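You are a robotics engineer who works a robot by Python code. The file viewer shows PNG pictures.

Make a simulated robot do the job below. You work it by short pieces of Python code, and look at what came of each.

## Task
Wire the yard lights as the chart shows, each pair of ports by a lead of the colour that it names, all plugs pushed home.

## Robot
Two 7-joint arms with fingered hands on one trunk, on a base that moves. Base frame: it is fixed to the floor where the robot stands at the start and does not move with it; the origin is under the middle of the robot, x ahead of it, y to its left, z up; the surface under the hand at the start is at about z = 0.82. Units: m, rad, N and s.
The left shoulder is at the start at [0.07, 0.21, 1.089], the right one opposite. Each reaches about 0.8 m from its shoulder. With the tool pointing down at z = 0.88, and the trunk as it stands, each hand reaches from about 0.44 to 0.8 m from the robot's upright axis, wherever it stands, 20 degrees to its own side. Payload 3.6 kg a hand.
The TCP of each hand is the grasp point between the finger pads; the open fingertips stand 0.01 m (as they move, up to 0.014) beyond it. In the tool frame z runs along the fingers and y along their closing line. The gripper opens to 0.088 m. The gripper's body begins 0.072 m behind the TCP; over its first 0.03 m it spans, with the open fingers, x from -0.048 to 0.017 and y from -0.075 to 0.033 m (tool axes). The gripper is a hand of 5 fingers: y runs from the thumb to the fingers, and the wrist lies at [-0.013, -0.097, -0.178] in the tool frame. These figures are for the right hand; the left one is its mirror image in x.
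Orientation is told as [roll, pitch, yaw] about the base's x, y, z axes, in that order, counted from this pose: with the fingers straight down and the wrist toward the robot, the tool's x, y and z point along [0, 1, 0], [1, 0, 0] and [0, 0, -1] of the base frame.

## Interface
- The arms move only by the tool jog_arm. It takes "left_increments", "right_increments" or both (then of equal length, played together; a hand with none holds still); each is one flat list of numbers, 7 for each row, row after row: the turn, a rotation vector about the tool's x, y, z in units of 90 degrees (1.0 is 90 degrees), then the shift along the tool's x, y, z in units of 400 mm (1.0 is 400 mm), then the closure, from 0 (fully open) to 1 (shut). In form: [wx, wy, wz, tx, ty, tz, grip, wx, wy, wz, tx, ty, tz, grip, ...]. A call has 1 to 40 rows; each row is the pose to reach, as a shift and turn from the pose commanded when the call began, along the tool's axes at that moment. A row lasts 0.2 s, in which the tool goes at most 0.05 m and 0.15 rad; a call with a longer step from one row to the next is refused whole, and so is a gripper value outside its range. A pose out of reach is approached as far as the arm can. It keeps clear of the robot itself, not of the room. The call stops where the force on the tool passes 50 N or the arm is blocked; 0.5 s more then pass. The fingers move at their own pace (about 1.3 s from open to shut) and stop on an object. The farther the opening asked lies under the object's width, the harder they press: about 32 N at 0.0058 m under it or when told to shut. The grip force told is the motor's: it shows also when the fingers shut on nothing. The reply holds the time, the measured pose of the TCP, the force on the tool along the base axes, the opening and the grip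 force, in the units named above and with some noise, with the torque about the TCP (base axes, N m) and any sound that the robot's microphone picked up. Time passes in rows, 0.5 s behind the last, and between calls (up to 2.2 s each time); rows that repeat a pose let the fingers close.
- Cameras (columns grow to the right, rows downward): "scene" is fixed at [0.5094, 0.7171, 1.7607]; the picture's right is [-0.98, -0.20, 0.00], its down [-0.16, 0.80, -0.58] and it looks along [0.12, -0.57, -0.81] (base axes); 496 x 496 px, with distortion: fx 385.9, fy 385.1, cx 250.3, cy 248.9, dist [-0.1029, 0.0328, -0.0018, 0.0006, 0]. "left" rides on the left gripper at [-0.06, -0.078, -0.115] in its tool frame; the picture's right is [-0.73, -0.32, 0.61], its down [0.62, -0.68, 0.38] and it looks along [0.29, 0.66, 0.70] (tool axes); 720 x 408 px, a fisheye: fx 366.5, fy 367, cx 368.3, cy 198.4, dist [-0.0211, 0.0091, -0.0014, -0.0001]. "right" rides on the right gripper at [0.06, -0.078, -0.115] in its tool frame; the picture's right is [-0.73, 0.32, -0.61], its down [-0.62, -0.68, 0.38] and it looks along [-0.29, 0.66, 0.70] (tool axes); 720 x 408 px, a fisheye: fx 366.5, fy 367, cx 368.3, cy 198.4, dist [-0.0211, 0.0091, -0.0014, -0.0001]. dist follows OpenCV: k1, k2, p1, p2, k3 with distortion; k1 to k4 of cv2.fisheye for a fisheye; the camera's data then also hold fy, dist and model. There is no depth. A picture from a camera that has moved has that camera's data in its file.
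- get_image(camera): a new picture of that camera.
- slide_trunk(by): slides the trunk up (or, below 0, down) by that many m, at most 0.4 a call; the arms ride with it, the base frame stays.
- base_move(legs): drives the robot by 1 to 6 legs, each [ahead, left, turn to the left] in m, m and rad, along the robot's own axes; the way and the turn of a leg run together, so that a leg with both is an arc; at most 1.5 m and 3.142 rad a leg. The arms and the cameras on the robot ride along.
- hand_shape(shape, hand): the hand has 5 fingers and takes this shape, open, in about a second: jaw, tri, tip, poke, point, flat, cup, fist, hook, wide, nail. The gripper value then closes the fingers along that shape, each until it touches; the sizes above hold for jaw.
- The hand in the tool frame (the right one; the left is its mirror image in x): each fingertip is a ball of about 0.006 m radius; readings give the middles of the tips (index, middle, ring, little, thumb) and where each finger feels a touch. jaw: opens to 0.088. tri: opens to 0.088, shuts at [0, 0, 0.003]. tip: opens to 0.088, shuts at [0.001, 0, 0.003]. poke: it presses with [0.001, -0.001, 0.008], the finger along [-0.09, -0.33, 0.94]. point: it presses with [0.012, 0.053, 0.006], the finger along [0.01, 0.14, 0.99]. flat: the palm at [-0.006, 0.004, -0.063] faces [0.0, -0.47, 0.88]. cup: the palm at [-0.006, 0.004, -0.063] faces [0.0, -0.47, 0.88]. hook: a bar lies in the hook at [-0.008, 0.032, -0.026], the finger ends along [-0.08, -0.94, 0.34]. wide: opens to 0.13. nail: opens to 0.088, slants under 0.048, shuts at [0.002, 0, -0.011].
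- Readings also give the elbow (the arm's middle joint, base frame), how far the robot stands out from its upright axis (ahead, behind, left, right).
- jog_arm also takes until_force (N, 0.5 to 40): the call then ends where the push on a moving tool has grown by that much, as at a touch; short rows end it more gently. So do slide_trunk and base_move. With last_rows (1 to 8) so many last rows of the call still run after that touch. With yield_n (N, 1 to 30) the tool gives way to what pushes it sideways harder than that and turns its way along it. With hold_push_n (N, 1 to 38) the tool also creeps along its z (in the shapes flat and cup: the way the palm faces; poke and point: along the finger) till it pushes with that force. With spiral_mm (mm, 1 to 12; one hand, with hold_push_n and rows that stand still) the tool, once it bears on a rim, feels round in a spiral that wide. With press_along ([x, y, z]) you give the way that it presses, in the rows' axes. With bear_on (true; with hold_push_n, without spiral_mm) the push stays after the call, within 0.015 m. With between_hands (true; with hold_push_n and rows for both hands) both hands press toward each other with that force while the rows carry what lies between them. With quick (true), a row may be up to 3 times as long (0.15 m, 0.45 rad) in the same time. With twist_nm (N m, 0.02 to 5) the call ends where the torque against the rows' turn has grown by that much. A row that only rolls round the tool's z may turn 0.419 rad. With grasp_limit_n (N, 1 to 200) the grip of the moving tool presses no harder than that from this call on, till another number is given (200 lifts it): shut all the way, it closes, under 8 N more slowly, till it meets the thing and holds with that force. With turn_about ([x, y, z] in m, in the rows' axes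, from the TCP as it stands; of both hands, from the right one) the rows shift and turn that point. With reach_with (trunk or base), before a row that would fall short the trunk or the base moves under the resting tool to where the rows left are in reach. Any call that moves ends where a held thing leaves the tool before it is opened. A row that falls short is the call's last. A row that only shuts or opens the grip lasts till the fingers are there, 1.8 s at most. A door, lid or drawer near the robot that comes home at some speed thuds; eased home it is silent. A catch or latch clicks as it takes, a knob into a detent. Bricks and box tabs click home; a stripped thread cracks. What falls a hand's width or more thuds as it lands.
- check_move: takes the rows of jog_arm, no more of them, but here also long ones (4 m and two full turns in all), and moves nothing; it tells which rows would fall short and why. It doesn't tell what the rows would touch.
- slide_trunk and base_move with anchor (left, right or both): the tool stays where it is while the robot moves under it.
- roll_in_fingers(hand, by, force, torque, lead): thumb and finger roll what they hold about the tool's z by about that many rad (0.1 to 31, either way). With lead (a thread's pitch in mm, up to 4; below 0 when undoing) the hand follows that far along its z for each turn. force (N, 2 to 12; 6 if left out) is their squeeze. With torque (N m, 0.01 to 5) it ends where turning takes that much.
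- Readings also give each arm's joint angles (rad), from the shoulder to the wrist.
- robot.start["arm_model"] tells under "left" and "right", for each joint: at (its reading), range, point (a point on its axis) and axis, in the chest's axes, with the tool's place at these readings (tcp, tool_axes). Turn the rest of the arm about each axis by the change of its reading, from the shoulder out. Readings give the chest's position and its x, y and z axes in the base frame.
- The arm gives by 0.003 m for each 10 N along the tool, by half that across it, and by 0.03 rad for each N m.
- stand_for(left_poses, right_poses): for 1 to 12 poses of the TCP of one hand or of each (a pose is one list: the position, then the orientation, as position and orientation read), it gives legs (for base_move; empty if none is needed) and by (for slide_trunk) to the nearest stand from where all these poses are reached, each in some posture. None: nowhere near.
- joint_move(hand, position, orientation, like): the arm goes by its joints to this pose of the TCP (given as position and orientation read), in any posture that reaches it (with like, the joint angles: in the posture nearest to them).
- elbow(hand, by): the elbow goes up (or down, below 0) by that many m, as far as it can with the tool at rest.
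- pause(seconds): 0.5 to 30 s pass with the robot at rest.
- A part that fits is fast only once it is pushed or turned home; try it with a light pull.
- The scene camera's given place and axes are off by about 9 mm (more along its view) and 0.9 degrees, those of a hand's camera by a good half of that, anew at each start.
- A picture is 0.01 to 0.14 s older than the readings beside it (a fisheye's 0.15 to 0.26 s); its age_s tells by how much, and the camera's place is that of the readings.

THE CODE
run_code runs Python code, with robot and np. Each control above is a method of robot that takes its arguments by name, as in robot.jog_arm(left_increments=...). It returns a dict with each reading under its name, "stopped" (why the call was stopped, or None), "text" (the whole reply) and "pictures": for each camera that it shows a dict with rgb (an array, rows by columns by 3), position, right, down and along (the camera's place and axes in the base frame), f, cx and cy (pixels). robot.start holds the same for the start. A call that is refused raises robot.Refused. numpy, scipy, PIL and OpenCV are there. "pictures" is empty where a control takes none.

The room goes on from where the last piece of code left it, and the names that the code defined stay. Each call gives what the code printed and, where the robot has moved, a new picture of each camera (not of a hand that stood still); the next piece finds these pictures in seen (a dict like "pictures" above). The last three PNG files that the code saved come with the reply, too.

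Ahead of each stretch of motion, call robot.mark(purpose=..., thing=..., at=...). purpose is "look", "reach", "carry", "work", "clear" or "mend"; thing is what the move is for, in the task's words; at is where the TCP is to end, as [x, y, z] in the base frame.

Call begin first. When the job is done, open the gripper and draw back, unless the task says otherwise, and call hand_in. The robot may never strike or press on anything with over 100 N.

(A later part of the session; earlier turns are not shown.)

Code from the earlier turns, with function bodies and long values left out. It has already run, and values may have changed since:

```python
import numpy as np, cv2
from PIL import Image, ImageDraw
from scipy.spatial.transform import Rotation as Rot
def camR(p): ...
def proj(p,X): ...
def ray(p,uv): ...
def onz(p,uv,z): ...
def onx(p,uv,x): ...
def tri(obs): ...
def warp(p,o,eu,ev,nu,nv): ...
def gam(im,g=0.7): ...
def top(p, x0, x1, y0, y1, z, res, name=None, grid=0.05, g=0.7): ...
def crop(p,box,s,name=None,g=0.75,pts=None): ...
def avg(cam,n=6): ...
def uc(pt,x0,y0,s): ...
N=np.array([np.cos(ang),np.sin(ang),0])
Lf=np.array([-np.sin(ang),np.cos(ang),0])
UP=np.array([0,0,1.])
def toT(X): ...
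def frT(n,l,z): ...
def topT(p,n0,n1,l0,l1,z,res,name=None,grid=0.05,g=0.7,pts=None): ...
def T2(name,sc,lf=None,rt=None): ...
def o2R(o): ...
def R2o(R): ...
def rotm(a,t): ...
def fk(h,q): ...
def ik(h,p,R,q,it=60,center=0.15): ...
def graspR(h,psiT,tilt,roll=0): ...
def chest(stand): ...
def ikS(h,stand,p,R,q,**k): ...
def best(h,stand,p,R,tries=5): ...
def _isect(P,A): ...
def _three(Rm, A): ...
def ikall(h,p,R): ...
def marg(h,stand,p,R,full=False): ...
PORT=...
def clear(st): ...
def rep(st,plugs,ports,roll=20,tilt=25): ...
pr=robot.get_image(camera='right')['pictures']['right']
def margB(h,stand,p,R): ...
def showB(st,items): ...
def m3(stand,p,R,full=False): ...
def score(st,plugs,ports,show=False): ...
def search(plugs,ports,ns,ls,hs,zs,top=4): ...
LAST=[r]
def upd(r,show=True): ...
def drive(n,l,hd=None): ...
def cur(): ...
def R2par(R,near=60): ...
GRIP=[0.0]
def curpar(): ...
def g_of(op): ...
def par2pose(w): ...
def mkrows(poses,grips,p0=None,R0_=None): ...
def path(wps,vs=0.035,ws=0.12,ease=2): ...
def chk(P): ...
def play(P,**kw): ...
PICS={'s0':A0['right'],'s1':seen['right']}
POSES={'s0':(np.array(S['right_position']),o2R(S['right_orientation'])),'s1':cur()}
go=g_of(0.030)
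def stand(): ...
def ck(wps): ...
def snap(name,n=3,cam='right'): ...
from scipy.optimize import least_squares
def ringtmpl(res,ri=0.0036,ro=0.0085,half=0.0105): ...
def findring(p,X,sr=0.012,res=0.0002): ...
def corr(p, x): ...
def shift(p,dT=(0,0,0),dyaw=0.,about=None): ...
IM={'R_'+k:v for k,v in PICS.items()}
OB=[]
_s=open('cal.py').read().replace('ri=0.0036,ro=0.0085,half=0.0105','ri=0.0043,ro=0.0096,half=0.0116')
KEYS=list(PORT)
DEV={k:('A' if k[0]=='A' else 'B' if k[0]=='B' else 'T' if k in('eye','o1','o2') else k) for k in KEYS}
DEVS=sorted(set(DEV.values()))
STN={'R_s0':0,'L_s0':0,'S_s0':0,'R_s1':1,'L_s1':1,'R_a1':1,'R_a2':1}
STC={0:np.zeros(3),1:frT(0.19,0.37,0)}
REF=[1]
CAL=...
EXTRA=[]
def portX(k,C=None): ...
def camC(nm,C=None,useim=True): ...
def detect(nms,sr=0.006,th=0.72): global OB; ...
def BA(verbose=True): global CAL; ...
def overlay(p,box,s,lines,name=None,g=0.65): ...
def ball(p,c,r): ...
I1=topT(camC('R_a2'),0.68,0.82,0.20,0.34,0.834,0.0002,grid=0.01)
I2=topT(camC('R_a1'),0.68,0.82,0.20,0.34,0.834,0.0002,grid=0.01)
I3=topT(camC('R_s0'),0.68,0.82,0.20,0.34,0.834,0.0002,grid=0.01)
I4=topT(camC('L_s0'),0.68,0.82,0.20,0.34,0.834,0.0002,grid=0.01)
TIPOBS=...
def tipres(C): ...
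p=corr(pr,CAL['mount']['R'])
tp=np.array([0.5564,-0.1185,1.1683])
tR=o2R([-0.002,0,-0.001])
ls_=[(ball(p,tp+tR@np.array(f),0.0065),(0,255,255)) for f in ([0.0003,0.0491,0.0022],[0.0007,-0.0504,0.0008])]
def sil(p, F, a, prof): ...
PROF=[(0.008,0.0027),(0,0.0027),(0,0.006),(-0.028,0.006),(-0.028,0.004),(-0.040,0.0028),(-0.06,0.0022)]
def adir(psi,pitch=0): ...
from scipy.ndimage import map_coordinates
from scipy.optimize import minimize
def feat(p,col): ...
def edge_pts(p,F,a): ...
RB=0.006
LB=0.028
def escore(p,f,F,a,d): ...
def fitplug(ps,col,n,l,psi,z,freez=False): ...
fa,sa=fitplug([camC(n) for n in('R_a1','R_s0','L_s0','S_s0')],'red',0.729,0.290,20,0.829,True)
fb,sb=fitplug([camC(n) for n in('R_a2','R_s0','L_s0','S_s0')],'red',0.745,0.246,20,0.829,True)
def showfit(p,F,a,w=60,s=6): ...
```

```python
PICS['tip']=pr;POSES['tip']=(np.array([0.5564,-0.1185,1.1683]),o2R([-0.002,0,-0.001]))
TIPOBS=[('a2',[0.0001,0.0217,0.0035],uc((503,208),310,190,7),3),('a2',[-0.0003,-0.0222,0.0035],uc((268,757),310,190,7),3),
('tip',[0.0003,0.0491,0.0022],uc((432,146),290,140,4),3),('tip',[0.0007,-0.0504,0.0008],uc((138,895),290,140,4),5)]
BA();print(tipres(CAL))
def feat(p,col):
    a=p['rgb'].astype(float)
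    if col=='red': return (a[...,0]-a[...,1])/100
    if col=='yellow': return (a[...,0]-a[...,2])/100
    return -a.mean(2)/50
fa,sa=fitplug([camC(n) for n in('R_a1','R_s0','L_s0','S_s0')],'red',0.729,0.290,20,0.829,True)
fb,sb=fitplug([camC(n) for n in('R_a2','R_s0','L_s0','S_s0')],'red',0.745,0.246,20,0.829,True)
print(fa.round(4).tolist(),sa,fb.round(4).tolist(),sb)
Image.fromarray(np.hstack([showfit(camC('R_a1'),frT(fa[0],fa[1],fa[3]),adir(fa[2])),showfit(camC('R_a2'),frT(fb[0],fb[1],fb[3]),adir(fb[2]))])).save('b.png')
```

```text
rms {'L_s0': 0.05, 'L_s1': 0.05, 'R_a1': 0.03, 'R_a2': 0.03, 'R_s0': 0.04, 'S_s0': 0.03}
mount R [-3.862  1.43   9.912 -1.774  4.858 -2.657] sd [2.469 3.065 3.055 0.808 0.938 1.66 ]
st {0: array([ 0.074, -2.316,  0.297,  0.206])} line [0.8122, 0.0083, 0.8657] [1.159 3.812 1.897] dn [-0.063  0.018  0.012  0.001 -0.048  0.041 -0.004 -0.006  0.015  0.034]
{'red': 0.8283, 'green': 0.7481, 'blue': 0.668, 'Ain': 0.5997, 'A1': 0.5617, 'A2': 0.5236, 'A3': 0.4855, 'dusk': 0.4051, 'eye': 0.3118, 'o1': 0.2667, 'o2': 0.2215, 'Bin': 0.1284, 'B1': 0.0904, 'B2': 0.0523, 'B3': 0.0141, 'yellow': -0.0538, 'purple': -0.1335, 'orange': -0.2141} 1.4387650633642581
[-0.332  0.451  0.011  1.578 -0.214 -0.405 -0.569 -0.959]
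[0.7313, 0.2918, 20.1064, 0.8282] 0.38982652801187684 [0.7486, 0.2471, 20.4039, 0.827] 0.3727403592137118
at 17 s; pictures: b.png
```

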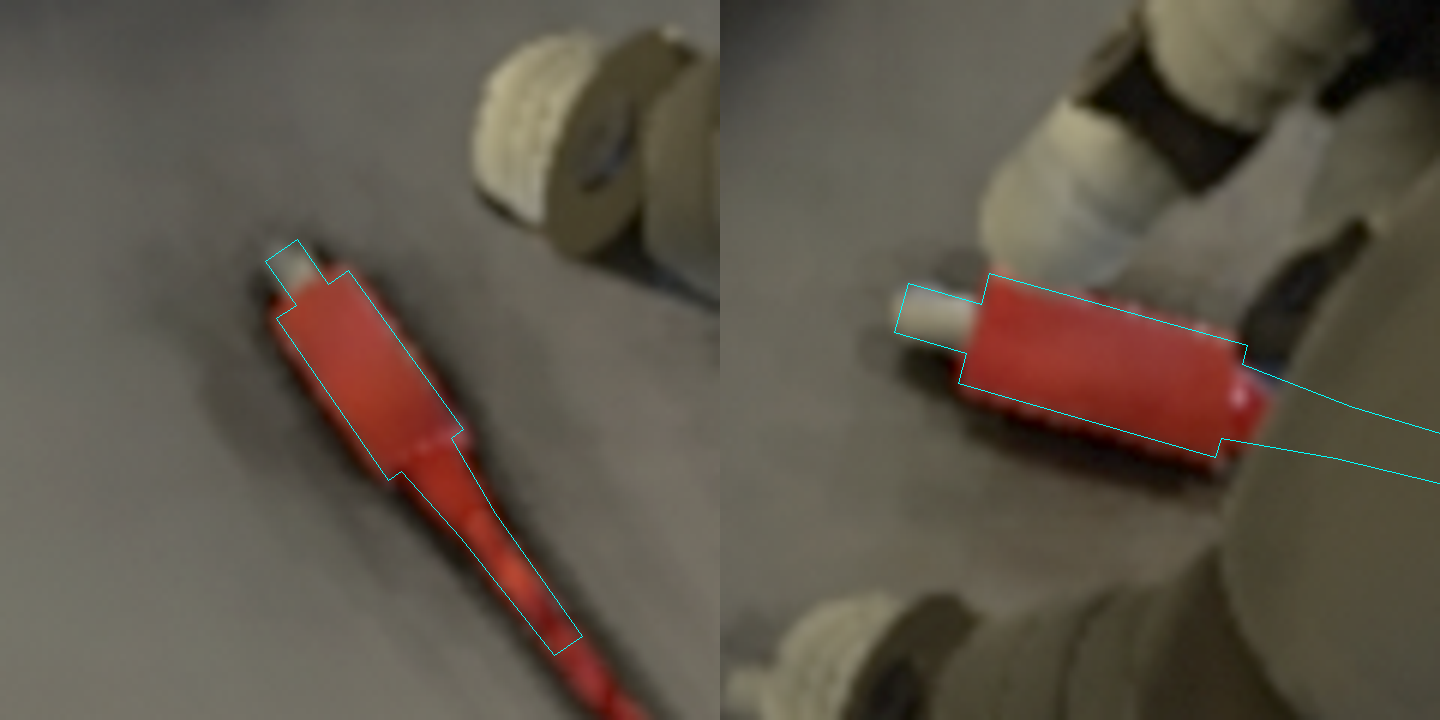

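```python
RB=0.0068;PROF=[(0.0085,0.0026),(0,0.0026),(0,RB),(-0.028,RB),(-0.028,0.0045),(-0.040,0.003),(-0.06,0.0023)]
TILT=37
def gpose(f,back=0.015,z=0.831,tilt=None,roll=0):
    tilt=TILT if tilt is None else tilt
    a=toT(adir(f[2]));d=back+0.0035*np.sin(np.radians(tilt))
    return np.array([f[0]-d*a[0],f[1]-d*a[1],z,f[2],tilt,roll,go])
def line(w1,n):
    w0=curpar();w1=np.array(w1,float);return np.array([w0+(w1-w0)*(i+1)/n for i in range(n)])
w=gpose(fb,z=0.846)
robot.mark(purpose='reach',thing='first plug of a red lead',at=frT(w[0],w[1],0.831).tolist())
wm=w.copy();wm[2]=0.862;wm[1]+=0.004
P=ck([wm,w]);r=play(P)
p=snap('a3',2)
F=frT(fb[0],fb[1],fb[3]);a=adir(fb[2])
IM['R_a3']=p;STN['R_a3']=1;detect(['R_a3']);BA(False)
f3,s3=fitplug([camC('R_a3',useim=False)],'red',*fb[:3],0.828);print(f3,s3)
showfit(camC('R_a3',useim=False),F,a,90,5).save('a.png')
```

```text
5 every row is in reach
t 18.8 stop None T [0.7341, 0.2401, 0.8448] F(n,l,z) [-0.5  1.8 -0.6] M [ 0.01  0.01 -0.03] open 0.0302 gf 0.1 q [-0.14  0.18 -0.14  1.68 -0.67 -1.16  2.18]
   ["right joints allow a turn about the tool's z of: [0.698, -3.491]"]
R_a3 ['eye [ 0.5 -5.6] 0.97', 'o1 [ 0.1 -5.5] 0.98', 'o2 [-0.3 -5.4] 0.98', 'Bin [-1.3 -5.4] 0.98', 'B1 [-1.8 -5.3] 0.98', 'B2 [-2.2 -5.2] 0.96', 'B3 [-2.6 -5.3] 0.94', 'yellow [-3.6 -5.2] 0.89']
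[ 0.745  0.25  19.447  0.828] 0.3014955372175564
at 19 s; pictures: scene, right, a.png
```

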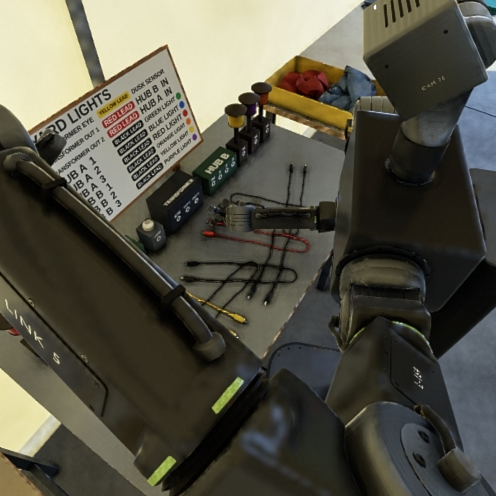

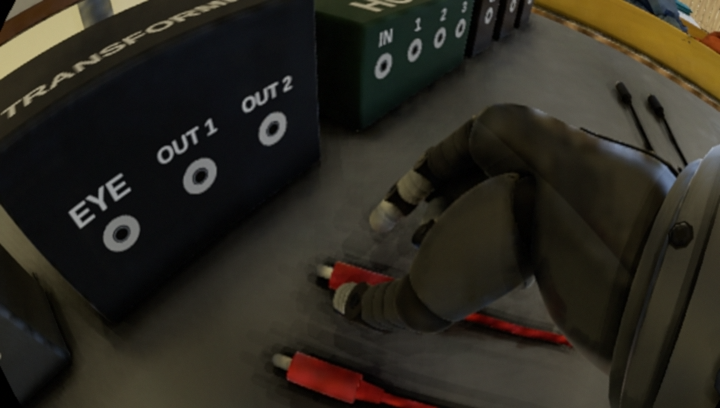

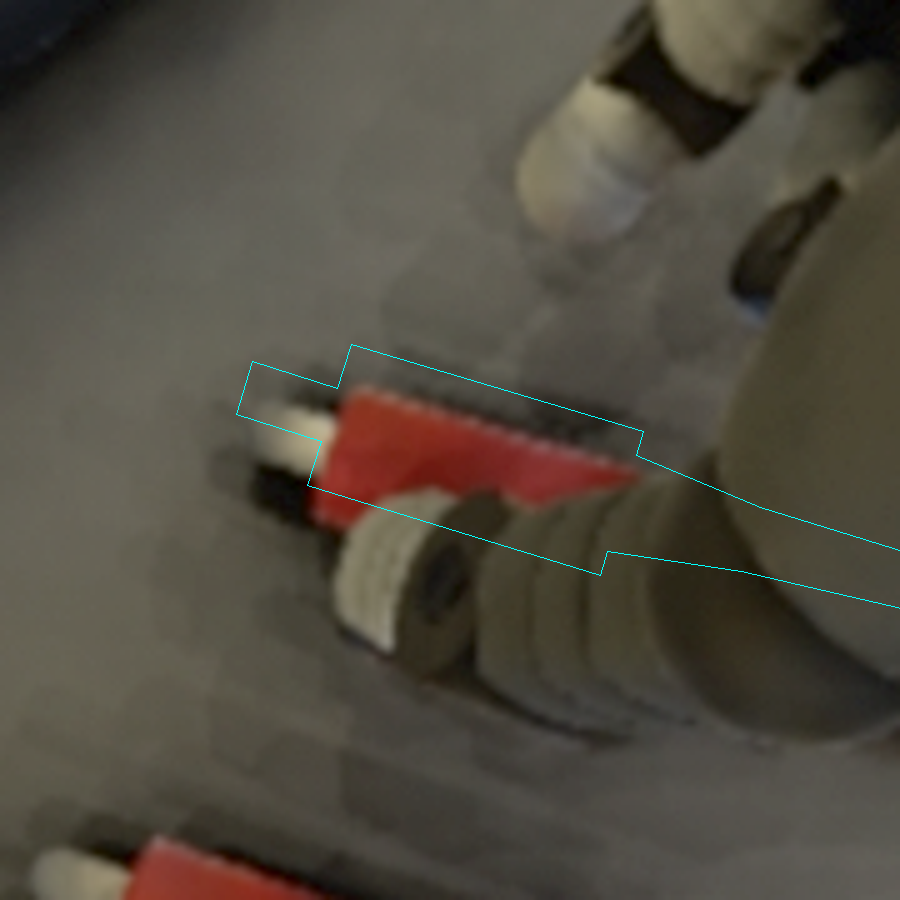

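```python
def offs(p):
    q=corr(p,CAL['mount']['R']);o=[]
    for k in ('eye','o1','o2','Bin'):
        X=portX(k);Y,c,im=findring(q,X,0.009)
        if Y is not None:o.append((toT(Y-X)[1:]*1000).round(1).tolist())
    return o
OB=[o for o in OB if o[0]!='R_a3'];BA(False)
for nm,p in [('a3',PICS['a3']),('seen',seen['right'])]+[('new',robot.get_image(camera='right')['pictures']['right']) for i in range(2)]:
    print(nm,p['age_s'],toT(p['position']).round(4).tolist(),p['along'].round(4).tolist(),offs(p))
print(LAST[0]['pictures'].keys())
if 'right' in LAST[0]['pictures']:
    p=LAST[0]['pictures']['right'];print(p['age_s'],toT(p['position']).round(4).tolist(),offs(p))
```

```text
a3 0.247 [0.6867, 0.305, 0.9721] [0.1745, -0.6582, -0.7324] [[0.5, -5.6], [0.1, -5.5], [-0.3, -5.4], [-1.3, -5.4]]
seen 0.247 [0.6867, 0.305, 0.9721] [0.1745, -0.6582, -0.7324] [[0.5, -5.6], [0.1, -5.5], [-0.3, -5.5], [-1.3, -5.4]]
new 0.247 [0.6867, 0.305, 0.9721] [0.1745, -0.6582, -0.7324] [[0.5, -5.6], [0.1, -5.5], [-0.3, -5.4], [-1.3, -5.4]]
new 0.247 [0.6867, 0.305, 0.9721] [0.1745, -0.6582, -0.7324] [[0.5, -5.6], [0.1, -5.5], [-0.3, -5.4], [-1.3, -5.4]]
dict_keys([])
at 19 s; pictures: none, as the robot has not moved
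```

```python
r=upd(robot.pause(seconds=0.5))
p=snap('a3',3);IM['R_a3']=p;print(p['age_s'],offs(p))
LOOSE={'R_a1':6,'R_a2':6}
import inspect
_src='''
def BA(verbose=True):
    global CAL
    nms=sorted(set(o[0] for o in OB));sts=sorted(set(STN[n] for n in nms)-{REF[0]})
    def pack(C): return np.concatenate([C['mount'][c] for c in 'RLS']+[C['st'].get(s,np.zeros(4)) for s in sts]+[C['line'],C['l'],C['dn']]+[C['im'].get(n,np.zeros(6)) for n in nms])
    def unpack(x):
        C={'mount':{c:x[6*i:6*i+6] for i,c in enumerate('RLS')}};i=18
        C['st']={s:x[i+4*j:i+4*j+4] for j,s in enumerate(sts)};i+=4*len(sts)
        C['line']=x[i:i+3];i+=3;C['l']=x[i:i+18];i+=18;C['dn']=x[i:i+len(DEVS)];i+=len(DEVS)
        C['im']={n:x[i+6*j:i+6*j+6] for j,n in enumerate(nms)};return C
    G={n:([KEYS.index(o[1]) for o in OB if o[0]==n],np.array([o[2] for o in OB if o[0]==n])) for n in nms}
    def res(x,raw=False):
        C=unpack(x);XS=np.array([portX(k,C) for k in KEYS]);o=[];rw={}
        for n in nms:
            e=proj(camC(n,C),XS[G[n][0]])-G[n][1];o.append(e.ravel()/0.15);rw[n]=e
        if raw: return rw
        for c in 'RL': o.append(C['mount'][c]/np.array([.006]*3+[.003]*3))
        o.append(C['mount']['S']/np.array([.01]*3+[.006]*3))
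        for s in sts:o.append(C['st'][s]/np.array([.005,.005,.005,.001]))
        o.append(C['dn']/0.0003)
        for n in nms:o.append(C['im'][n]/np.array([.002]*3+[.0004]*3)/LOOSE.get(n,1))
        for f in EXTRA:o.append(f(C))
        return np.concatenate(o)
    s=least_squares(res,pack(CAL),x_scale=0.001,loss='soft_l1',f_scale=2,max_nfev=25);CAL=unpack(s.x)
    sd=unpack(np.sqrt(np.diag(np.linalg.inv(s.jac.T@s.jac))))
    if verbose:
        print('rms',{n:round(float(np.sqrt((e**2).mean())),2) for n,e in res(s.x,True).items()})
        print('mount R',CAL['mount']['R']*1000,'sd',sd['mount']['R']*1000)
        print('st',{k:v*1000 for k,v in CAL['st'].items()},'line',CAL['line'].round(4).tolist(),sd['line']*1000,'dn',CAL['dn']*1000)
        print({k:round(float(v),4) for k,v in zip(KEYS,CAL['l'])},sd['l'].mean()*1000)
'''
exec(_src)
CAL['im'].pop('R_a3',None);detect(['R_a3'],sr=0.008);BA();print({k:(v*1000).round(1) for k,v in CAL['im'].items()})
fa,sa=fitplug([camC(n) for n in('R_a3','R_a1','R_s0','L_s0')],'red',0.729,0.290,20,0.829,True)
fb,sb=fitplug([camC(n) for n in('R_a3','R_a2','R_s0','L_s0')],'red',0.745,0.246,20,0.829,True)
print(fa.round(4).tolist(),sa,fb.round(4).tolist(),sb)
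Image.fromarray(np.hstack([showfit(camC('R_a3'),frT(f[0],f[1],f[3]),adir(f[2])) for f in (fa,fb)])).save('b.png')
```

```text
t 19.3 stop None T [0.7339, 0.2401, 0.845] F(n,l,z) [-0.1 -0.6  0.3] M [ 0.   -0.01  0.02] open 0.0302 gf 0.2 q [-0.14  0.18 -0.14  1.68 -0.67 -1.16  2.18]
0.221 [[0.4, -2.5], [-0.1, -2.5], [-0.7, -2.5], [-2.2, -2.4]]
R_a3 ['eye [ 0.4 -2.5] 0.98', 'o1 [-0.1 -2.5] 0.98', 'o2 [-0.7 -2.5] 0.99', 'Bin [-2.2 -2.4] 0.98', 'B1 [-3.  -2.5] 0.97', 'B2 [-3.6 -2.5] 0.96', 'B3 [-4.1 -2.5] 0.94', 'yellow [-5.8 -2.3] 0.89']
rms {'L_s0': 0.05, 'L_s1': 0.04, 'R_a1': 0.02, 'R_a2': 0.03, 'R_a3': 0.04, 'R_s0': 0.04, 'S_s0': 0.03}
mount R [-4.84  -0.637  9.052 -1.992  4.563 -2.445] sd [2.293 3.249 3.091 0.822 0.922 1.978]
st {0: array([-0.368, -1.696, -0.569,  0.113])} line [0.8113, 0.0091, 0.8645] [1.132 3.719 1.978] dn [-0.051  0.007  0.007 -0.003 -0.04   0.049  0.006 -0.035 -0.008  0.067]
{'red': 0.8291, 'green': 0.7488, 'blue': 0.6687, 'Ain': 0.6004, 'A1': 0.5624, 'A2': 0.5242, 'A3': 0.4861, 'dusk': 0.4058, 'eye': 0.3124, 'o1': 0.2672, 'o2': 0.222, 'Bin': 0.1288, 'B1': 0.0907, 'B2': 0.0527, 'B3': 0.0146, 'yellow': -0.0535, 'purple': -0.133, 'orange': -0.2137} 1.440443617076029
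{'L_s0': array([ 1.1,  0.2,  0.1,  0. , -0.1, -0. ]), 'L_s1': array([-1.6, -0.1,  0.4,  0. ,  0.1,  0. ]), 'R_a1': array([-1.5,  4.7,  1.7, -0.2,  0.3,  0.2]), 'R_a2': array([-4.2,  4.4, -0.1,  0.1,  1.4, -0.7]), 'R_a3': array([-0.2,  0.2,  1.2, -0. , -0.1,  0. ]), 'R_s0': array([ 0.4, -0.8, -0.4, -0.1, -0. , -0. ]), 'S_s0': array([ 0.3,  0.3, -0. ,  0. ,  0. , -0. ])}
[0.7307, 0.2924, 20.1758, 0.8254] 0.484056092944941 [0.7475, 0.2474, 20.3432, 0.8253] 0.3854439603068776
at 19 s; pictures: scene, b.png
```

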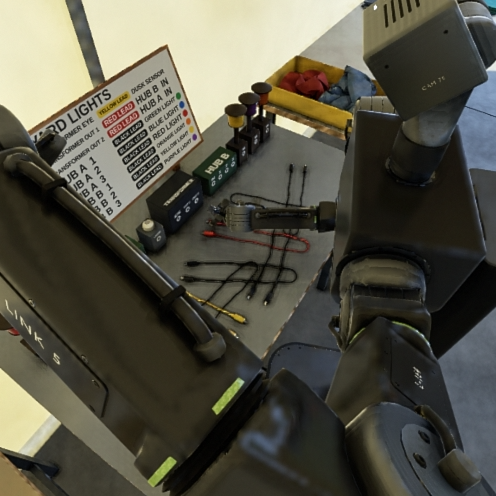

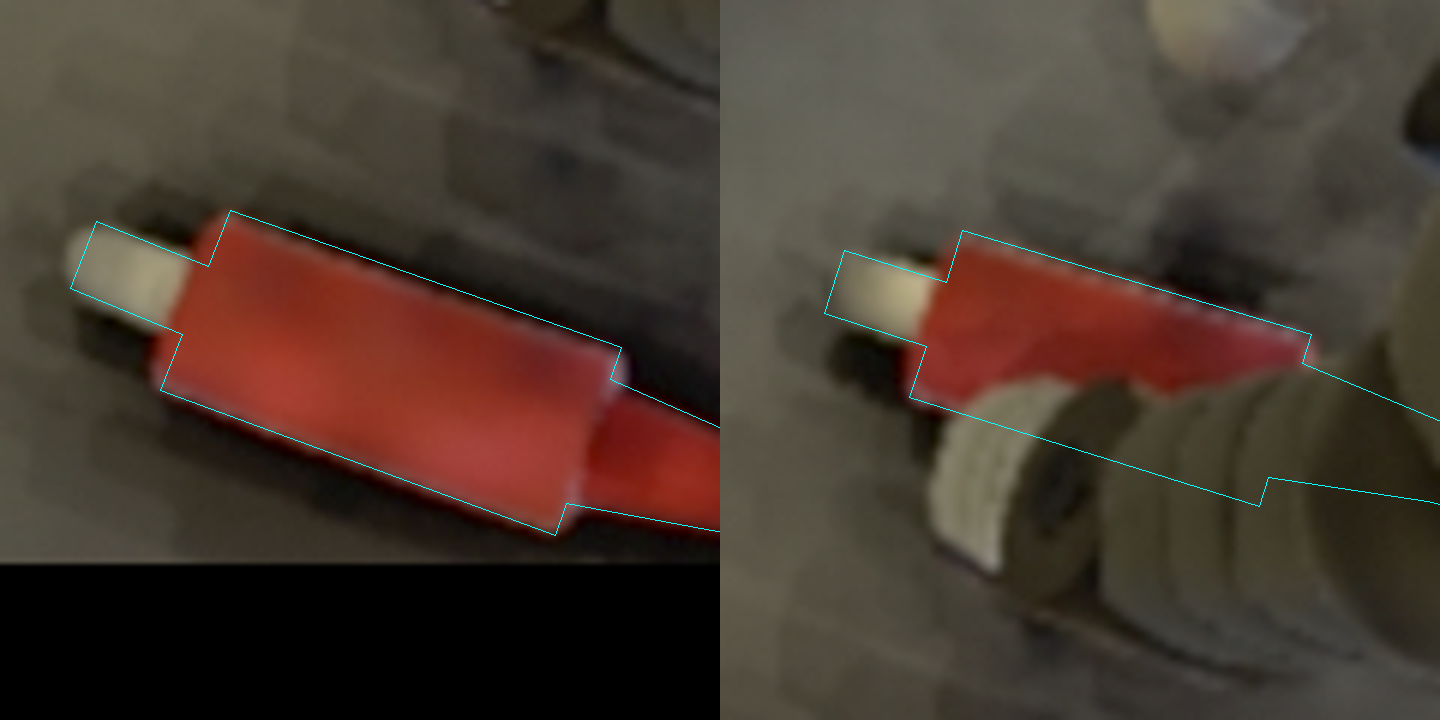

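```python
RB=0.007;LB=0.029;PIN=0.009;PROF=[(PIN,0.0027),(0,0.0027),(0,RB),(-LB,RB),(-LB,0.0045),(-0.040,0.003),(-0.06,0.0023)]
w=gpose(fb,z=0.822)
r=play(line(w,8),until_force=2.5);print(r['text'])
```

```text
t 21.3 stop stopped in row 7 (right hand): the force on the tool changed by as much as was asked; the commanded pose now lies on the row's line, as far along as the tool got T [0.7295, 0.2416, 0.8303] F(n,l,z) [0.3 1.8 0. ] M [ 0.02 -0.   -0.01] open 0.0299 gf 0.1 q [-0.14  0.23 -0.21  1.64 -0.67 -1.15  2.26]
   ["right joints allow a turn about the tool's z of: [0.873, -3.665]", "stopped in row 7 (right hand): the force on the tool changed by as much as was asked; the commanded pose now lies on the row's line, as far along as the tool got"]
t: 21.3
left_position: [0.7929, 0.5855, 1.4441]
left_orientation: [-0.002, 0.003, 0.0]
left_wrist_force: [-1.0, -0.2, 0.5]
left_moment: [0.0, 0.03, 0.0]
left_opening: 0.0879
left_grip_force: 0.1
left_shape: jaw
left_fingertips: [[-0.0046, 0.0488, 0.002], [0.0086, 0.0497, 0.0037], [0.023, 0.0501, 0.0007], [0.0361, 0.0478, -0.0156], [-0.0004, -0.0506, -0.0001]]
left_joint angles: [-0.145, 2.288, 0.602, 1.689, 2.039, -1.225, 0.51]
left_elbow: [0.4384, 0.7114, 1.5366]
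right_position: [0.7676, -0.0359, 0.8303]
right_orientation: [0.645, -0.002, -1.579]
right_wrist_force: [0.9, 1.6, 0.0]
right_moment: [0.02, -0.01, -0.01]
right_opening: 0.0299
right_grip_force: 0.1
right_shape: tip
right_fingertips: [[0.0001, 0.0211, 0.0033], [-0.0071, -0.0024, -0.0399], [-0.0204, -0.006, -0.0461], [-0.0309, -0.0064, -0.0514], [-0.0003, -0.0222, 0.0035]]
right_touch: [-, -, -, -, [-0.0059, -0.023, 0.0103]]
right_joint angles: [-0.138, 0.227, -0.206, 1.635, -0.672, -1.154, 2.265]
right_elbow: [0.3695, 0.0058, 1.0257]
right joints allow a turn about the tool's z of: [0.873, -3.665]
trunk travel left (down, up): [-0.865, 0.075]
robot x, y, heading: [0.3117, 0.2801, 0.002]
stands out: [0.544, 0.267, 0.509, 0.357]
chest position: [0.315, 0.2787, 1.329]
chest axes: [[1.0, -0.0002, -0.0017], [0.0002, 1.0, -0.0006], [0.0017, 0.0006, 1.0]]
stopped in row 7 (right hand): the force on the tool changed by as much as was asked; the commanded pose now lies on the row's line, as far along as the tool got
at 21 s; pictures: scene, right
```

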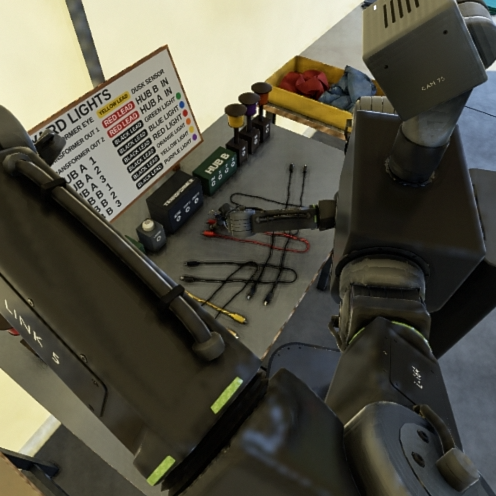

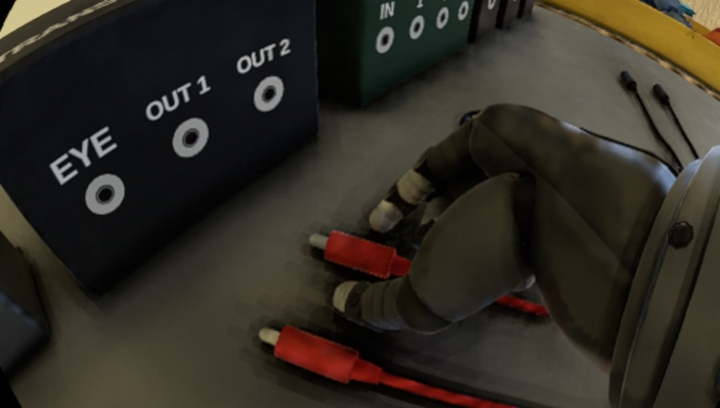

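```python
def still(n=2,g=None,**kw):
    g=GRIP[0] if g is None else g
    r=upd(robot.jog_arm(right_increments=[0,0,0,0,0,0,float(g)]*n,**kw));GRIP[0]=g;return r
r=still(2,1.0);print(r['right_fingertips'][0],r['right_fingertips'][4],r.get('right_touch'))
p=snap('g1',3);crop(p,(270,190,450,340),6,'a.png',g=0.65)
```

```text
t 23.3 stop None T [0.7287, 0.2409, 0.8302] F(n,l,z) [-1.1  0.2  0.3] M [ 0.03 -0.02 -0.02] open 0.0054 gf 14.6 q [-0.14  0.23 -0.21  1.64 -0.67 -1.15  2.26]
   ["right joints allow a turn about the tool's z of: [0.873, -3.665]"]
[0.0014, 0.0082, 0.004] [0.0008, -0.0112, 0.0026] [[0.0008, 0.0054, 0.0042], None, None, None, [0.0003, -0.0083, 0.0024]]
at 23 s; pictures: scene, right, a.png
```

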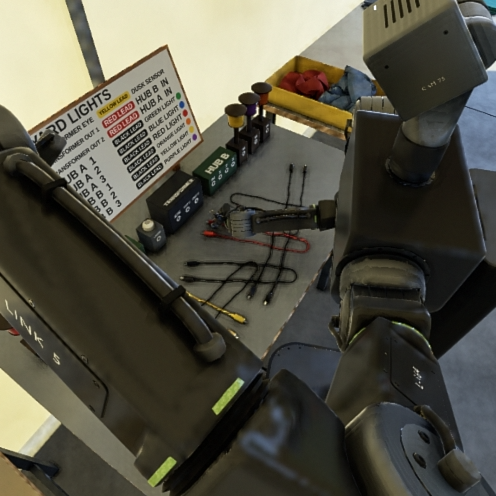

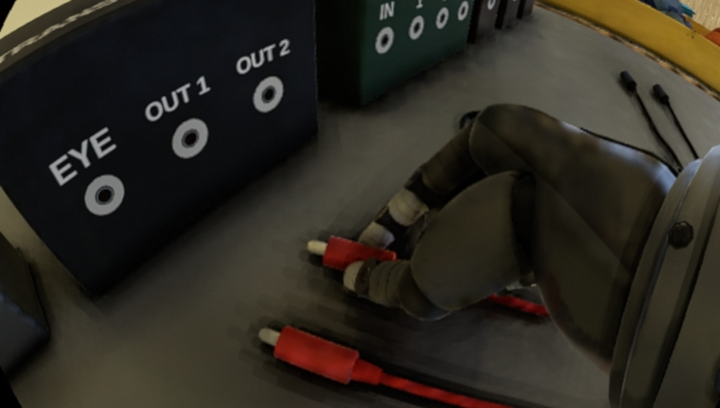

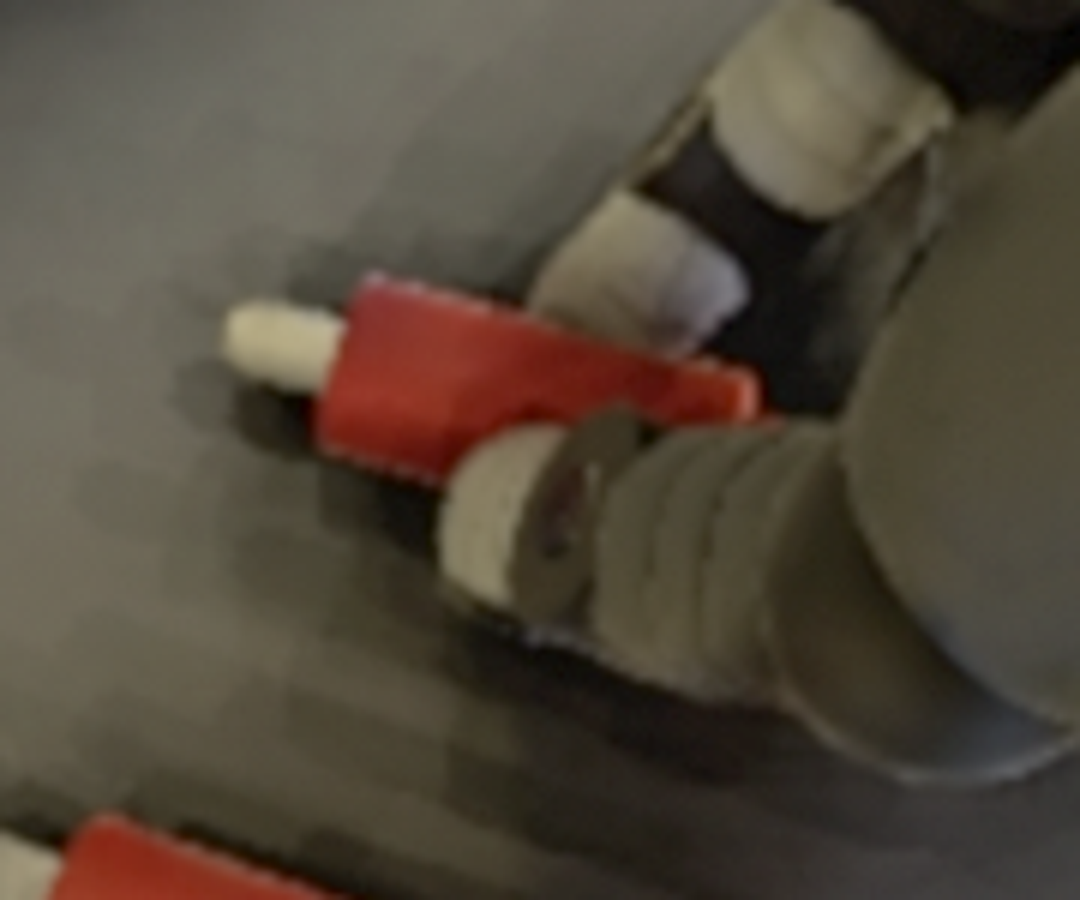

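```python
def hand_edges(p,F,a):
    v=F-np.array(p['position']);v/=np.linalg.norm(v);b=np.cross(a,v);b/=np.linalg.norm(b);c=np.cross(a,b)
    if c@v>0:c=-c
    if (proj(p,F+0.005*b)[0,1]>proj(p,F)[0,1]): b=-b     # b: up in the picture
    P=[];Nn=[];K=[]
    for s in np.linspace(-0.025,-0.001,12): P.append(F+a*s+b*RB);Nn.append(b);K.append(0)
    for s in np.linspace(-0.007,-0.001,5): P.append(F+a*s-b*RB);Nn.append(-b);K.append(0)
    for t in (-0.85,-0.7,-0.55,0.55,0.7,0.85):
        k=np.sqrt(1-t*t)*(1 if a@v>0 else -1);P.append(F+RB*(b*t+c*k));Nn.append(a);K.append(0)
    for s in np.linspace(0.003,0.0065,4):
        for sg in (1,-1):P.append(F+a*s+sg*b*0.0027);Nn.append(sg*b);K.append(1)
    for t in (-0.4,0,0.4):P.append(F+a*(PIN+0.0002)+b*t*0.0027);Nn.append(a);K.append(1)
    for t in (-0.2,0,0.2):
        k=np.sqrt(1-t*t)*(1 if a@v>0 else -1);P.append(F+RB*(b*t+c*k));Nn.append(-a);K.append(1)
    return np.array(P),np.array(Nn),np.array(K)
def hscore(p,fb_,fp,F,a,d):
    P,Nn,K=hand_edges(p,F,a);s=0
    for dd in (d*0.5,d):
        ui=proj(p,P-dd*Nn).T[::-1];uo=proj(p,P+dd*Nn).T[::-1]
        e0=map_coordinates(fb_,ui,order=1,mode='nearest')-map_coordinates(fb_,uo,order=1,mode='nearest')
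        e1=map_coordinates(fp,ui,order=1,mode='nearest')-map_coordinates(fp,uo,order=1,mode='nearest')
        s+=np.mean(np.where(K==0,np.tanh(e0*2),np.tanh(e1*2)))
    return s/2
def toolcam(p,pose=None):
    # the corrected camera in the tool frame (its nominal mount is fixed)
    q=corr(p,CAL['mount']['R']);tp,tR=pose or cur();o=dict(q);o['position']=tR.T@(q['position']-tp)
    for k in('right','down','along'):o[k]=tR.T@q[k]
    return o
print(toolcam(PICS['g1'])['position'].round(4).tolist(),toolcam(PICS['a3'],POSES['a3'])['position'].round(4).tolist(),toolcam(PICS['a2'],POSES['a2'])['position'].round(4).tolist(),toolcam(PICS['s0'],POSES['s0'])['position'].round(4).tolist())
print(toolcam(PICS['g1'])['along'].round(4).tolist(),toolcam(PICS['a3'],POSES['a3'])['along'].round(4).tolist(),toolcam(PICS['a2'],POSES['a2'])['along'].round(4).tolist())
def fit_table_inhand(p,col,f0,z=0.8255):
    q=corr(p,CAL['mount']['R']);f1=feat(q,col);f2=q['rgb'][...,1].astype(float)/100
    def c(x,d): return -hscore(q,f1,f2,frT(f0[0]+x[0]*1e-3,f0[1]+x[1]*1e-3,z),adir(f0[2]+x[2]*3),d)
    x=np.zeros(3)
    for d in (0.003,0.001):
        s=minimize(c,x,args=(d,),method='Nelder-Mead',options=dict(initial_simplex=np.vstack([x,x+np.eye(3)*1.0]),xatol=0.02,fatol=1e-5));x=s.x
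    F=frT(f0[0]+x[0]*1e-3,f0[1]+x[1]*1e-3,z);a=adir(f0[2]+x[2]*3);return q,F,a,-s.fun
q,F,a,sc=fit_table_inhand(PICS['g1'],'red',fb);tp,tR=cur()
Ft,at=tR.T@(F-tp),tR.T@a;print(sc,toT(F),Ft*1000,at,'axis at grasp',(Ft+at*((np.array([0.0006,-0.0015,0.0033])-Ft)@at))*1000)
showfit(q,F,a,60,7).save('a.png')
```

```text
[0.0597, -0.0831, -0.1118] [0.058, -0.0829, -0.1136] [0.0603, -0.0824, -0.1135] [0.058, -0.0841, -0.1127]
[-0.2929, 0.6548, 0.6967] [-0.294, 0.6536, 0.6974] [-0.2952, 0.6529, 0.6976]
0.7019506337453657 [0.747 0.25  0.826] [13.005 -1.855 15.656] [ 0.799 -0.002  0.601] axis at grasp [-0.853 -1.813  5.231]
at 23 s; pictures: a.png
```

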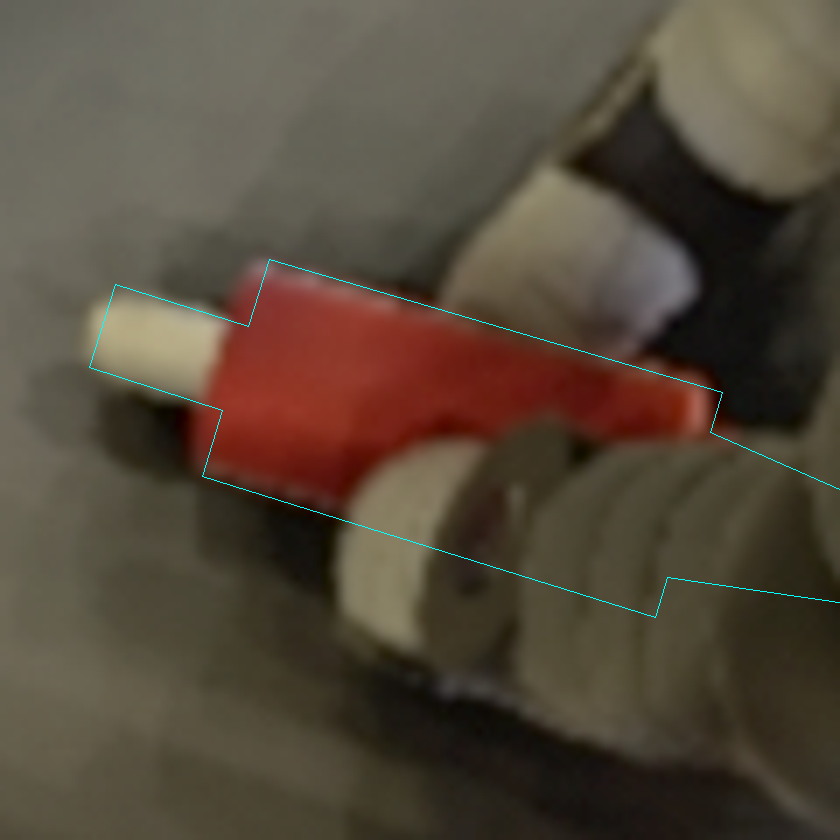

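```python
CTS=[]
def addCT(p,pose):
    tp,tR=pose;CTS.append((tR.T@(np.array(p['position'])-tp),camR(p)@tR))
for k in ('s0','s1','a1','a2','a3','g1'):addCT(PICS[k],POSES[k])
def CT():
    U,_,Vt=np.linalg.svd(np.mean([c[1] for c in CTS],0));return np.mean([c[0] for c in CTS],0),U@Vt
print(CT(),np.std([c[0] for c in CTS],0)*1000)
def snap(name,n=3,cam='right'):
    p,_=avg(cam,n);PICS[name]=p;POSES[name]=cur();addCT(p,POSES[name]);return p
def toolcam(p):
    o=dict(p);c,R=CT();o['position']=c;o['right'],o['down'],o['along']=R
    return corr(o,CAL['mount']['R'])
def pose_from_cam(q):
    t=toolcam(q);tR=camR(q).T@camR(t);return np.array(q['position'])-tR@t['position'],tR
q,F,a,sc=fit_table_inhand(PICS['g1'],'red',fb);tp,tR=pose_from_cam(q)
H={'F':tR.T@(F-tp),'a':tR.T@a};print(H['F']*1000,H['a'])
def pnormal():
    v=N-CAL['line'][1]*Lf;return v/np.linalg.norm(v)
def inspose(X,gap,roll,H_=None):
    # tool parameters that put the pin's tip 'gap' before the point X
    H_=H_ or H;nn=pnormal();R=graspR('right',0,TILT,roll);a=R@H_['a'];ax=np.cross(a,nn)
    R=Rot.from_rotvec(ax/ (np.linalg.norm(ax)+1e-12)*np.arcsin(np.linalg.norm(ax))).as_matrix()@R
    p=X-(PIN+gap)*nn-R@H_['F'];return np.r_[toT(p),R2par(R,0),1.0]
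def hold(P,n=2): return np.vstack([P]+[P[-1]]*n)
w=inspose(portX('Bin'),0.008,12);print(w)
robot.mark(purpose='carry',thing='red lead plug to HUB B IN',at=frT(*inspose(portX('Bin'),-0.009,12)[:3]).tolist())
w0=curpar();w1=w0.copy();w1[2]=0.852;w1[1]-=0.004
w2=w.copy();w2[0]-=0.018;w2[1]+=0.012
P=ck([w1,w2,w]);r=play(hold(P));print(r['right_fingertips'][0],r['right_fingertips'][4],r.get('right_touch'))
p=snap('p1',3);t=toolcam(p)
overlay(t,(220,150,450,330),5,[(sil(t,H['F'],H['a'],PROF),(0,255,255))],'a.png')
```

```text
(array([ 0.059, -0.078, -0.114]), array([[-0.726,  0.322, -0.607],
       [-0.623, -0.682,  0.384],
       [-0.291,  0.657,  0.696]])) [0.913 0.769 0.73 ]
[12.07  -2.263 14.743] [ 0.799 -0.004  0.601]
[ 0.774  0.126  0.868 -0.73  36.928 12.     1.   ]
8 every row is in reach
t 26.6 stop stopped in row 10 (right hand): the held thing left the tool; the commanded pose is now the measured one T [0.7761, 0.125, 0.8691] F(n,l,z) [ 0.1 -0.1  0.6] M [-0.01 -0.01  0.01] open 0.0 gf 1.9 q [-0.06  0.24  0.16  1.65 -0.38 -1.25  2.18]
   ["right joints allow a turn about the tool's z of: [2.618, -3.316]", 'heard: thud', 'stopped in row 10 (right hand): the held thing left the tool; the commanded pose is now the measured one']
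[0.0026, -0.0072, -0.0012] [-0.0038, 0.0038, -0.0012] None
at 27 s; pictures: scene, right, a.png
```

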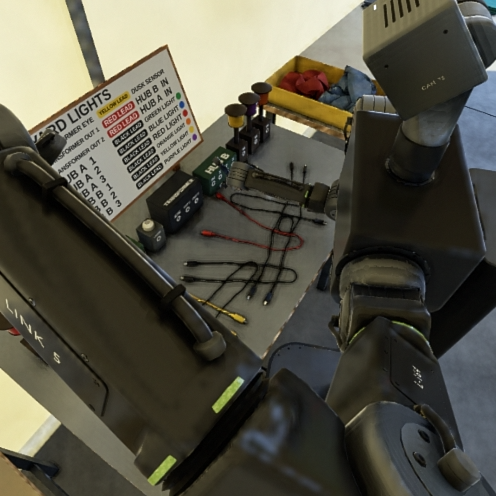

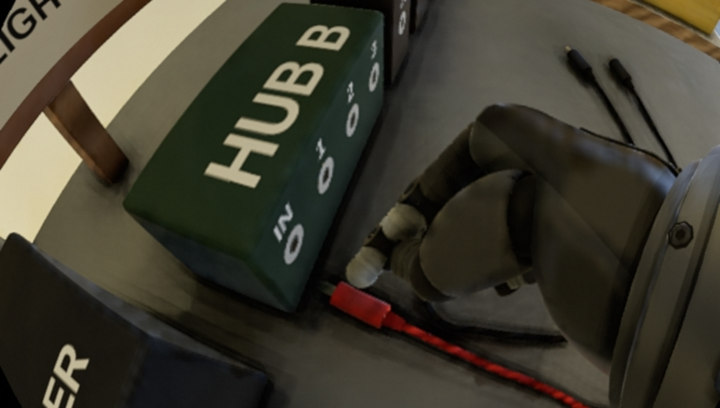

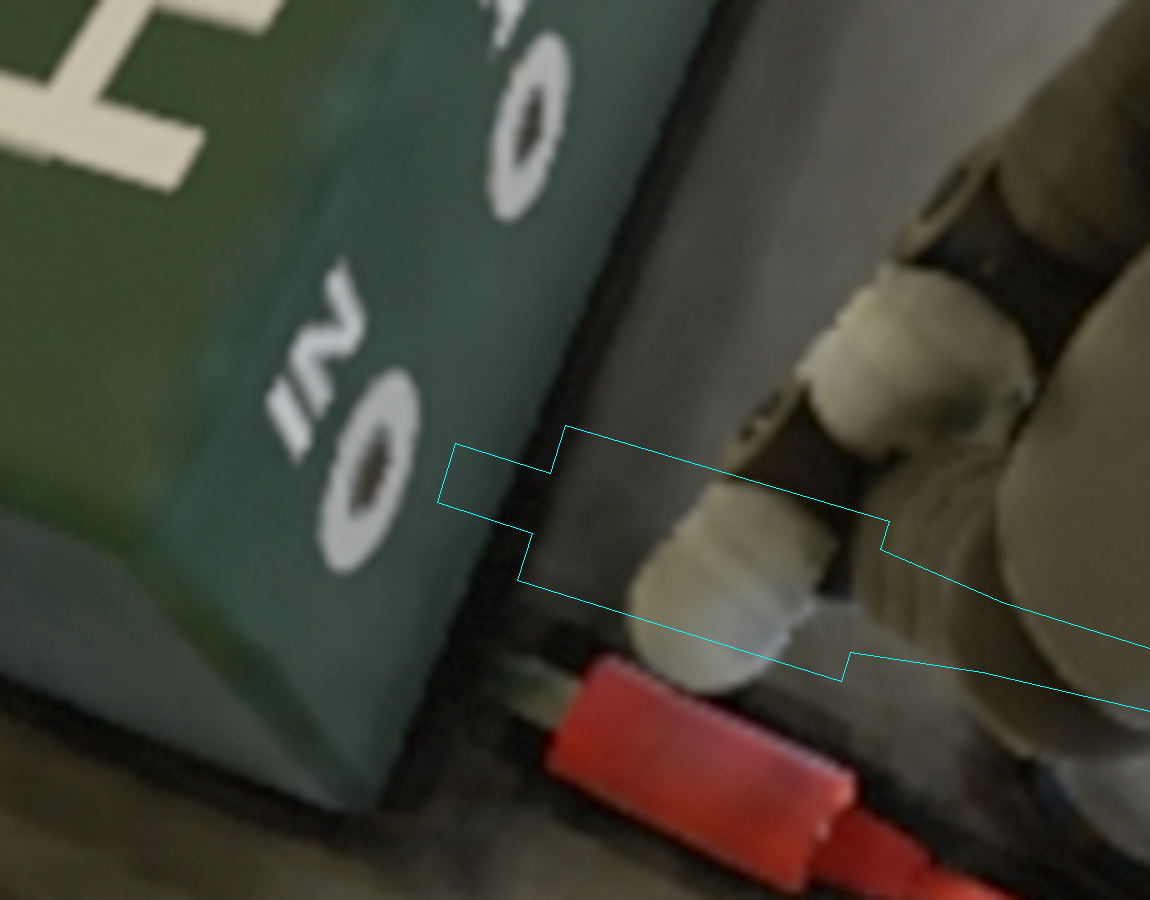

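```python
IM['R_p1']=PICS['p1'];STN['R_p1']=1;detect(['R_p1']);IM['R_g1']=PICS['g1'];STN['R_g1']=1;detect(['R_g1']);BA()
ZA=0.8255
q=camC('R_p1');topT(q,0.70,0.83,0.06,0.20,ZA,0.0002,'a.png',grid=0.01)
F0=toT(onz(q,uc((585,712),220,150,5),ZA)[0]);B0=toT(onz(q,uc((830,835),220,150,5),ZA)[0]);psi0=np.degrees(np.arctan2(F0[1]-B0[1],F0[0]-B0[0]));print(F0,psi0)
f,s=fitplug([q],'red',F0[0],F0[1],psi0,ZA);print(f,s)
showfit(q,frT(f[0],f[1],ZA),adir(f[2])).save('b.png')
```

```text
R_p1 ['Bin [ 0.1 -0.7] 0.97', 'B1 [-0.2 -0.4] 0.96', 'B2 [-0.4 -0.3] 0.95', 'B3 [-0.3 -0. ] 0.92', 'yellow [-0.3  0.3] 0.85']
R_g1 ['eye [0.  0.4] 0.96', 'o1 [0.3 0.5] 0.96', 'o2 [0.7 0.5] 0.97', 'Bin [1.5 0.7] 0.98', 'B1 [1.9 0.7] 0.97', 'B2 [2.4 0.8] 0.96', 'B3 [3.  0.8] 0.94']
rms {'L_s0': 0.05, 'L_s1': 0.04, 'R_a1': 0.02, 'R_a2': 0.03, 'R_a3': 0.03, 'R_g1': 0.03, 'R_p1': 0.03, 'R_s0': 0.04, 'S_s0': 0.03}
mount R [-5.436  0.939 10.101 -2.355  4.145 -3.471] sd [1.909 2.944 2.707 0.763 0.826 1.693]
st {0: array([ 0.307, -1.155, -0.131,  0.036])} line [0.8112, 0.0096, 0.8658] [0.974 3.115 1.568] dn [-0.039 -0.002  0.017  0.003 -0.027  0.054 -0.004 -0.045 -0.005  0.046]
{'red': 0.8285, 'green': 0.7484, 'blue': 0.6684, 'Ain': 0.6002, 'A1': 0.5623, 'A2': 0.5241, 'A3': 0.4861, 'dusk': 0.4059, 'eye': 0.3127, 'o1': 0.2677, 'o2': 0.2226, 'Bin': 0.1296, 'B1': 0.0914, 'B2': 0.0534, 'B3': 0.0153, 'yellow': -0.0527, 'purple': -0.1323, 'orange': -0.2128} 1.1573977747676691
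[0.792 0.134 0.826] -10.004714071470856
[  0.793   0.134 -10.22    0.826] 0.552602902079765
at 27 s; pictures: a.png, b.png
```

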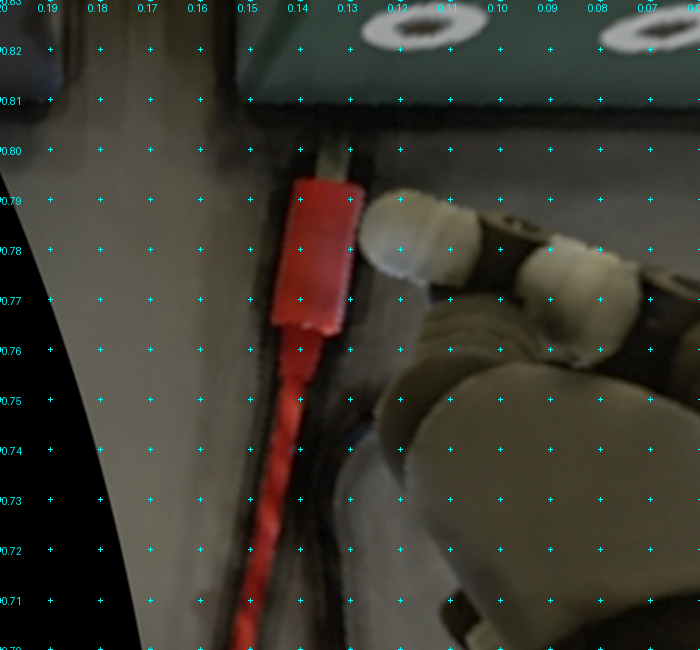

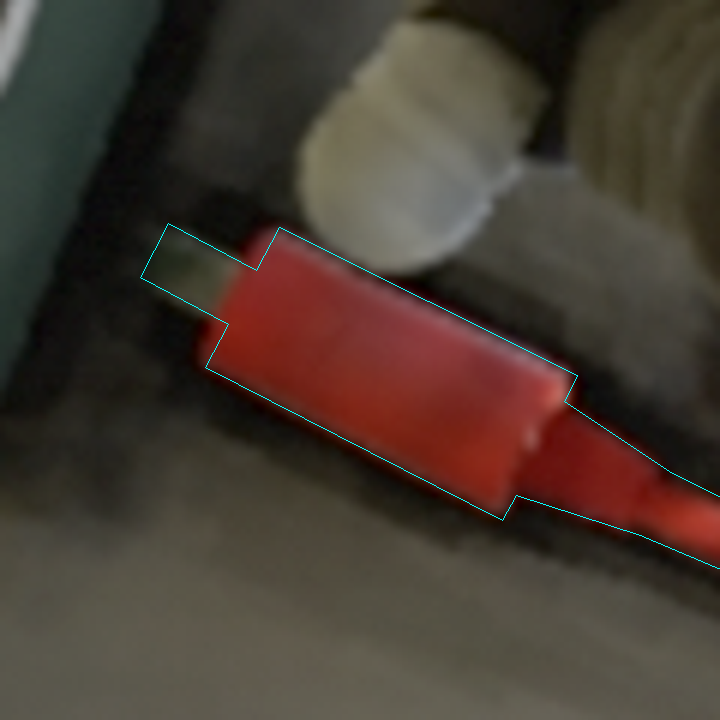

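```python
go=g_of(0.026)
w=gpose(f,z=0.848,roll=3.5);wd=gpose(f,z=0.824,roll=3.5)
robot.mark(purpose='mend',thing='red lead plug that slipped',at=frT(wd[0],wd[1],0.829).tolist())
print(m3(stand(),*par2pose(wd),True));ck([w,wd])
P=ck([w]);P[:,6]=go
r=play(hold(P,2));print(r['right_fingertips'][0],r['right_fingertips'][4])
r=play(line(wd,8),until_force=2.5);print(r['right_fingertips'][0],r['right_fingertips'][4],r.get('right_touch'),curpar())
```

```text
(np.float64(0.2325943302154545), array([ 0.1  ,  0.011,  0.262,  1.349, -0.834, -1.181,  2.318]))
5 every row is in reach
4 every row is in reach
t 28.0 stop None T [0.7744, 0.1383, 0.8477] F(n,l,z) [-0.1  0.2  0.3] M [-0.01  0.01  0.03] open 0.0268 gf 0.1 q [ 0.05  0.15  0.09  1.46 -0.67 -1.34  2.37]
   ["right joints allow a turn about the tool's z of: [3.142, -3.316]"]
[0.0, 0.0187, 0.0036] [0.0006, -0.0201, 0.0022]
t 30.1 stop stopped in row 8 (right hand): the force on the tool changed by as much as was asked; the commanded pose now lies on the row's line, as far along as the tool got T [0.7765, 0.1367, 0.8301] F(n,l,z) [-0.   1.2 -0.3] M [ 0.    0.02 -0.01] open 0.0273 gf 0.0 q [ 0.07  0.15  0.09  1.39 -0.69 -1.3   2.41]
   ["right joints allow a turn about the tool's z of: [3.142, -3.491]", "stopped in row 8 (right hand): the force on the tool changed by as much as was asked; the commanded pose now lies on the row's line, as far along as the tool got"]
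[-0.0003, 0.0189, 0.0036] [0.0006, -0.0201, 0.0022] None [  0.776   0.137   0.83  -10.467  36.956   3.552   0.705]
at 30 s; pictures: scene, right
```

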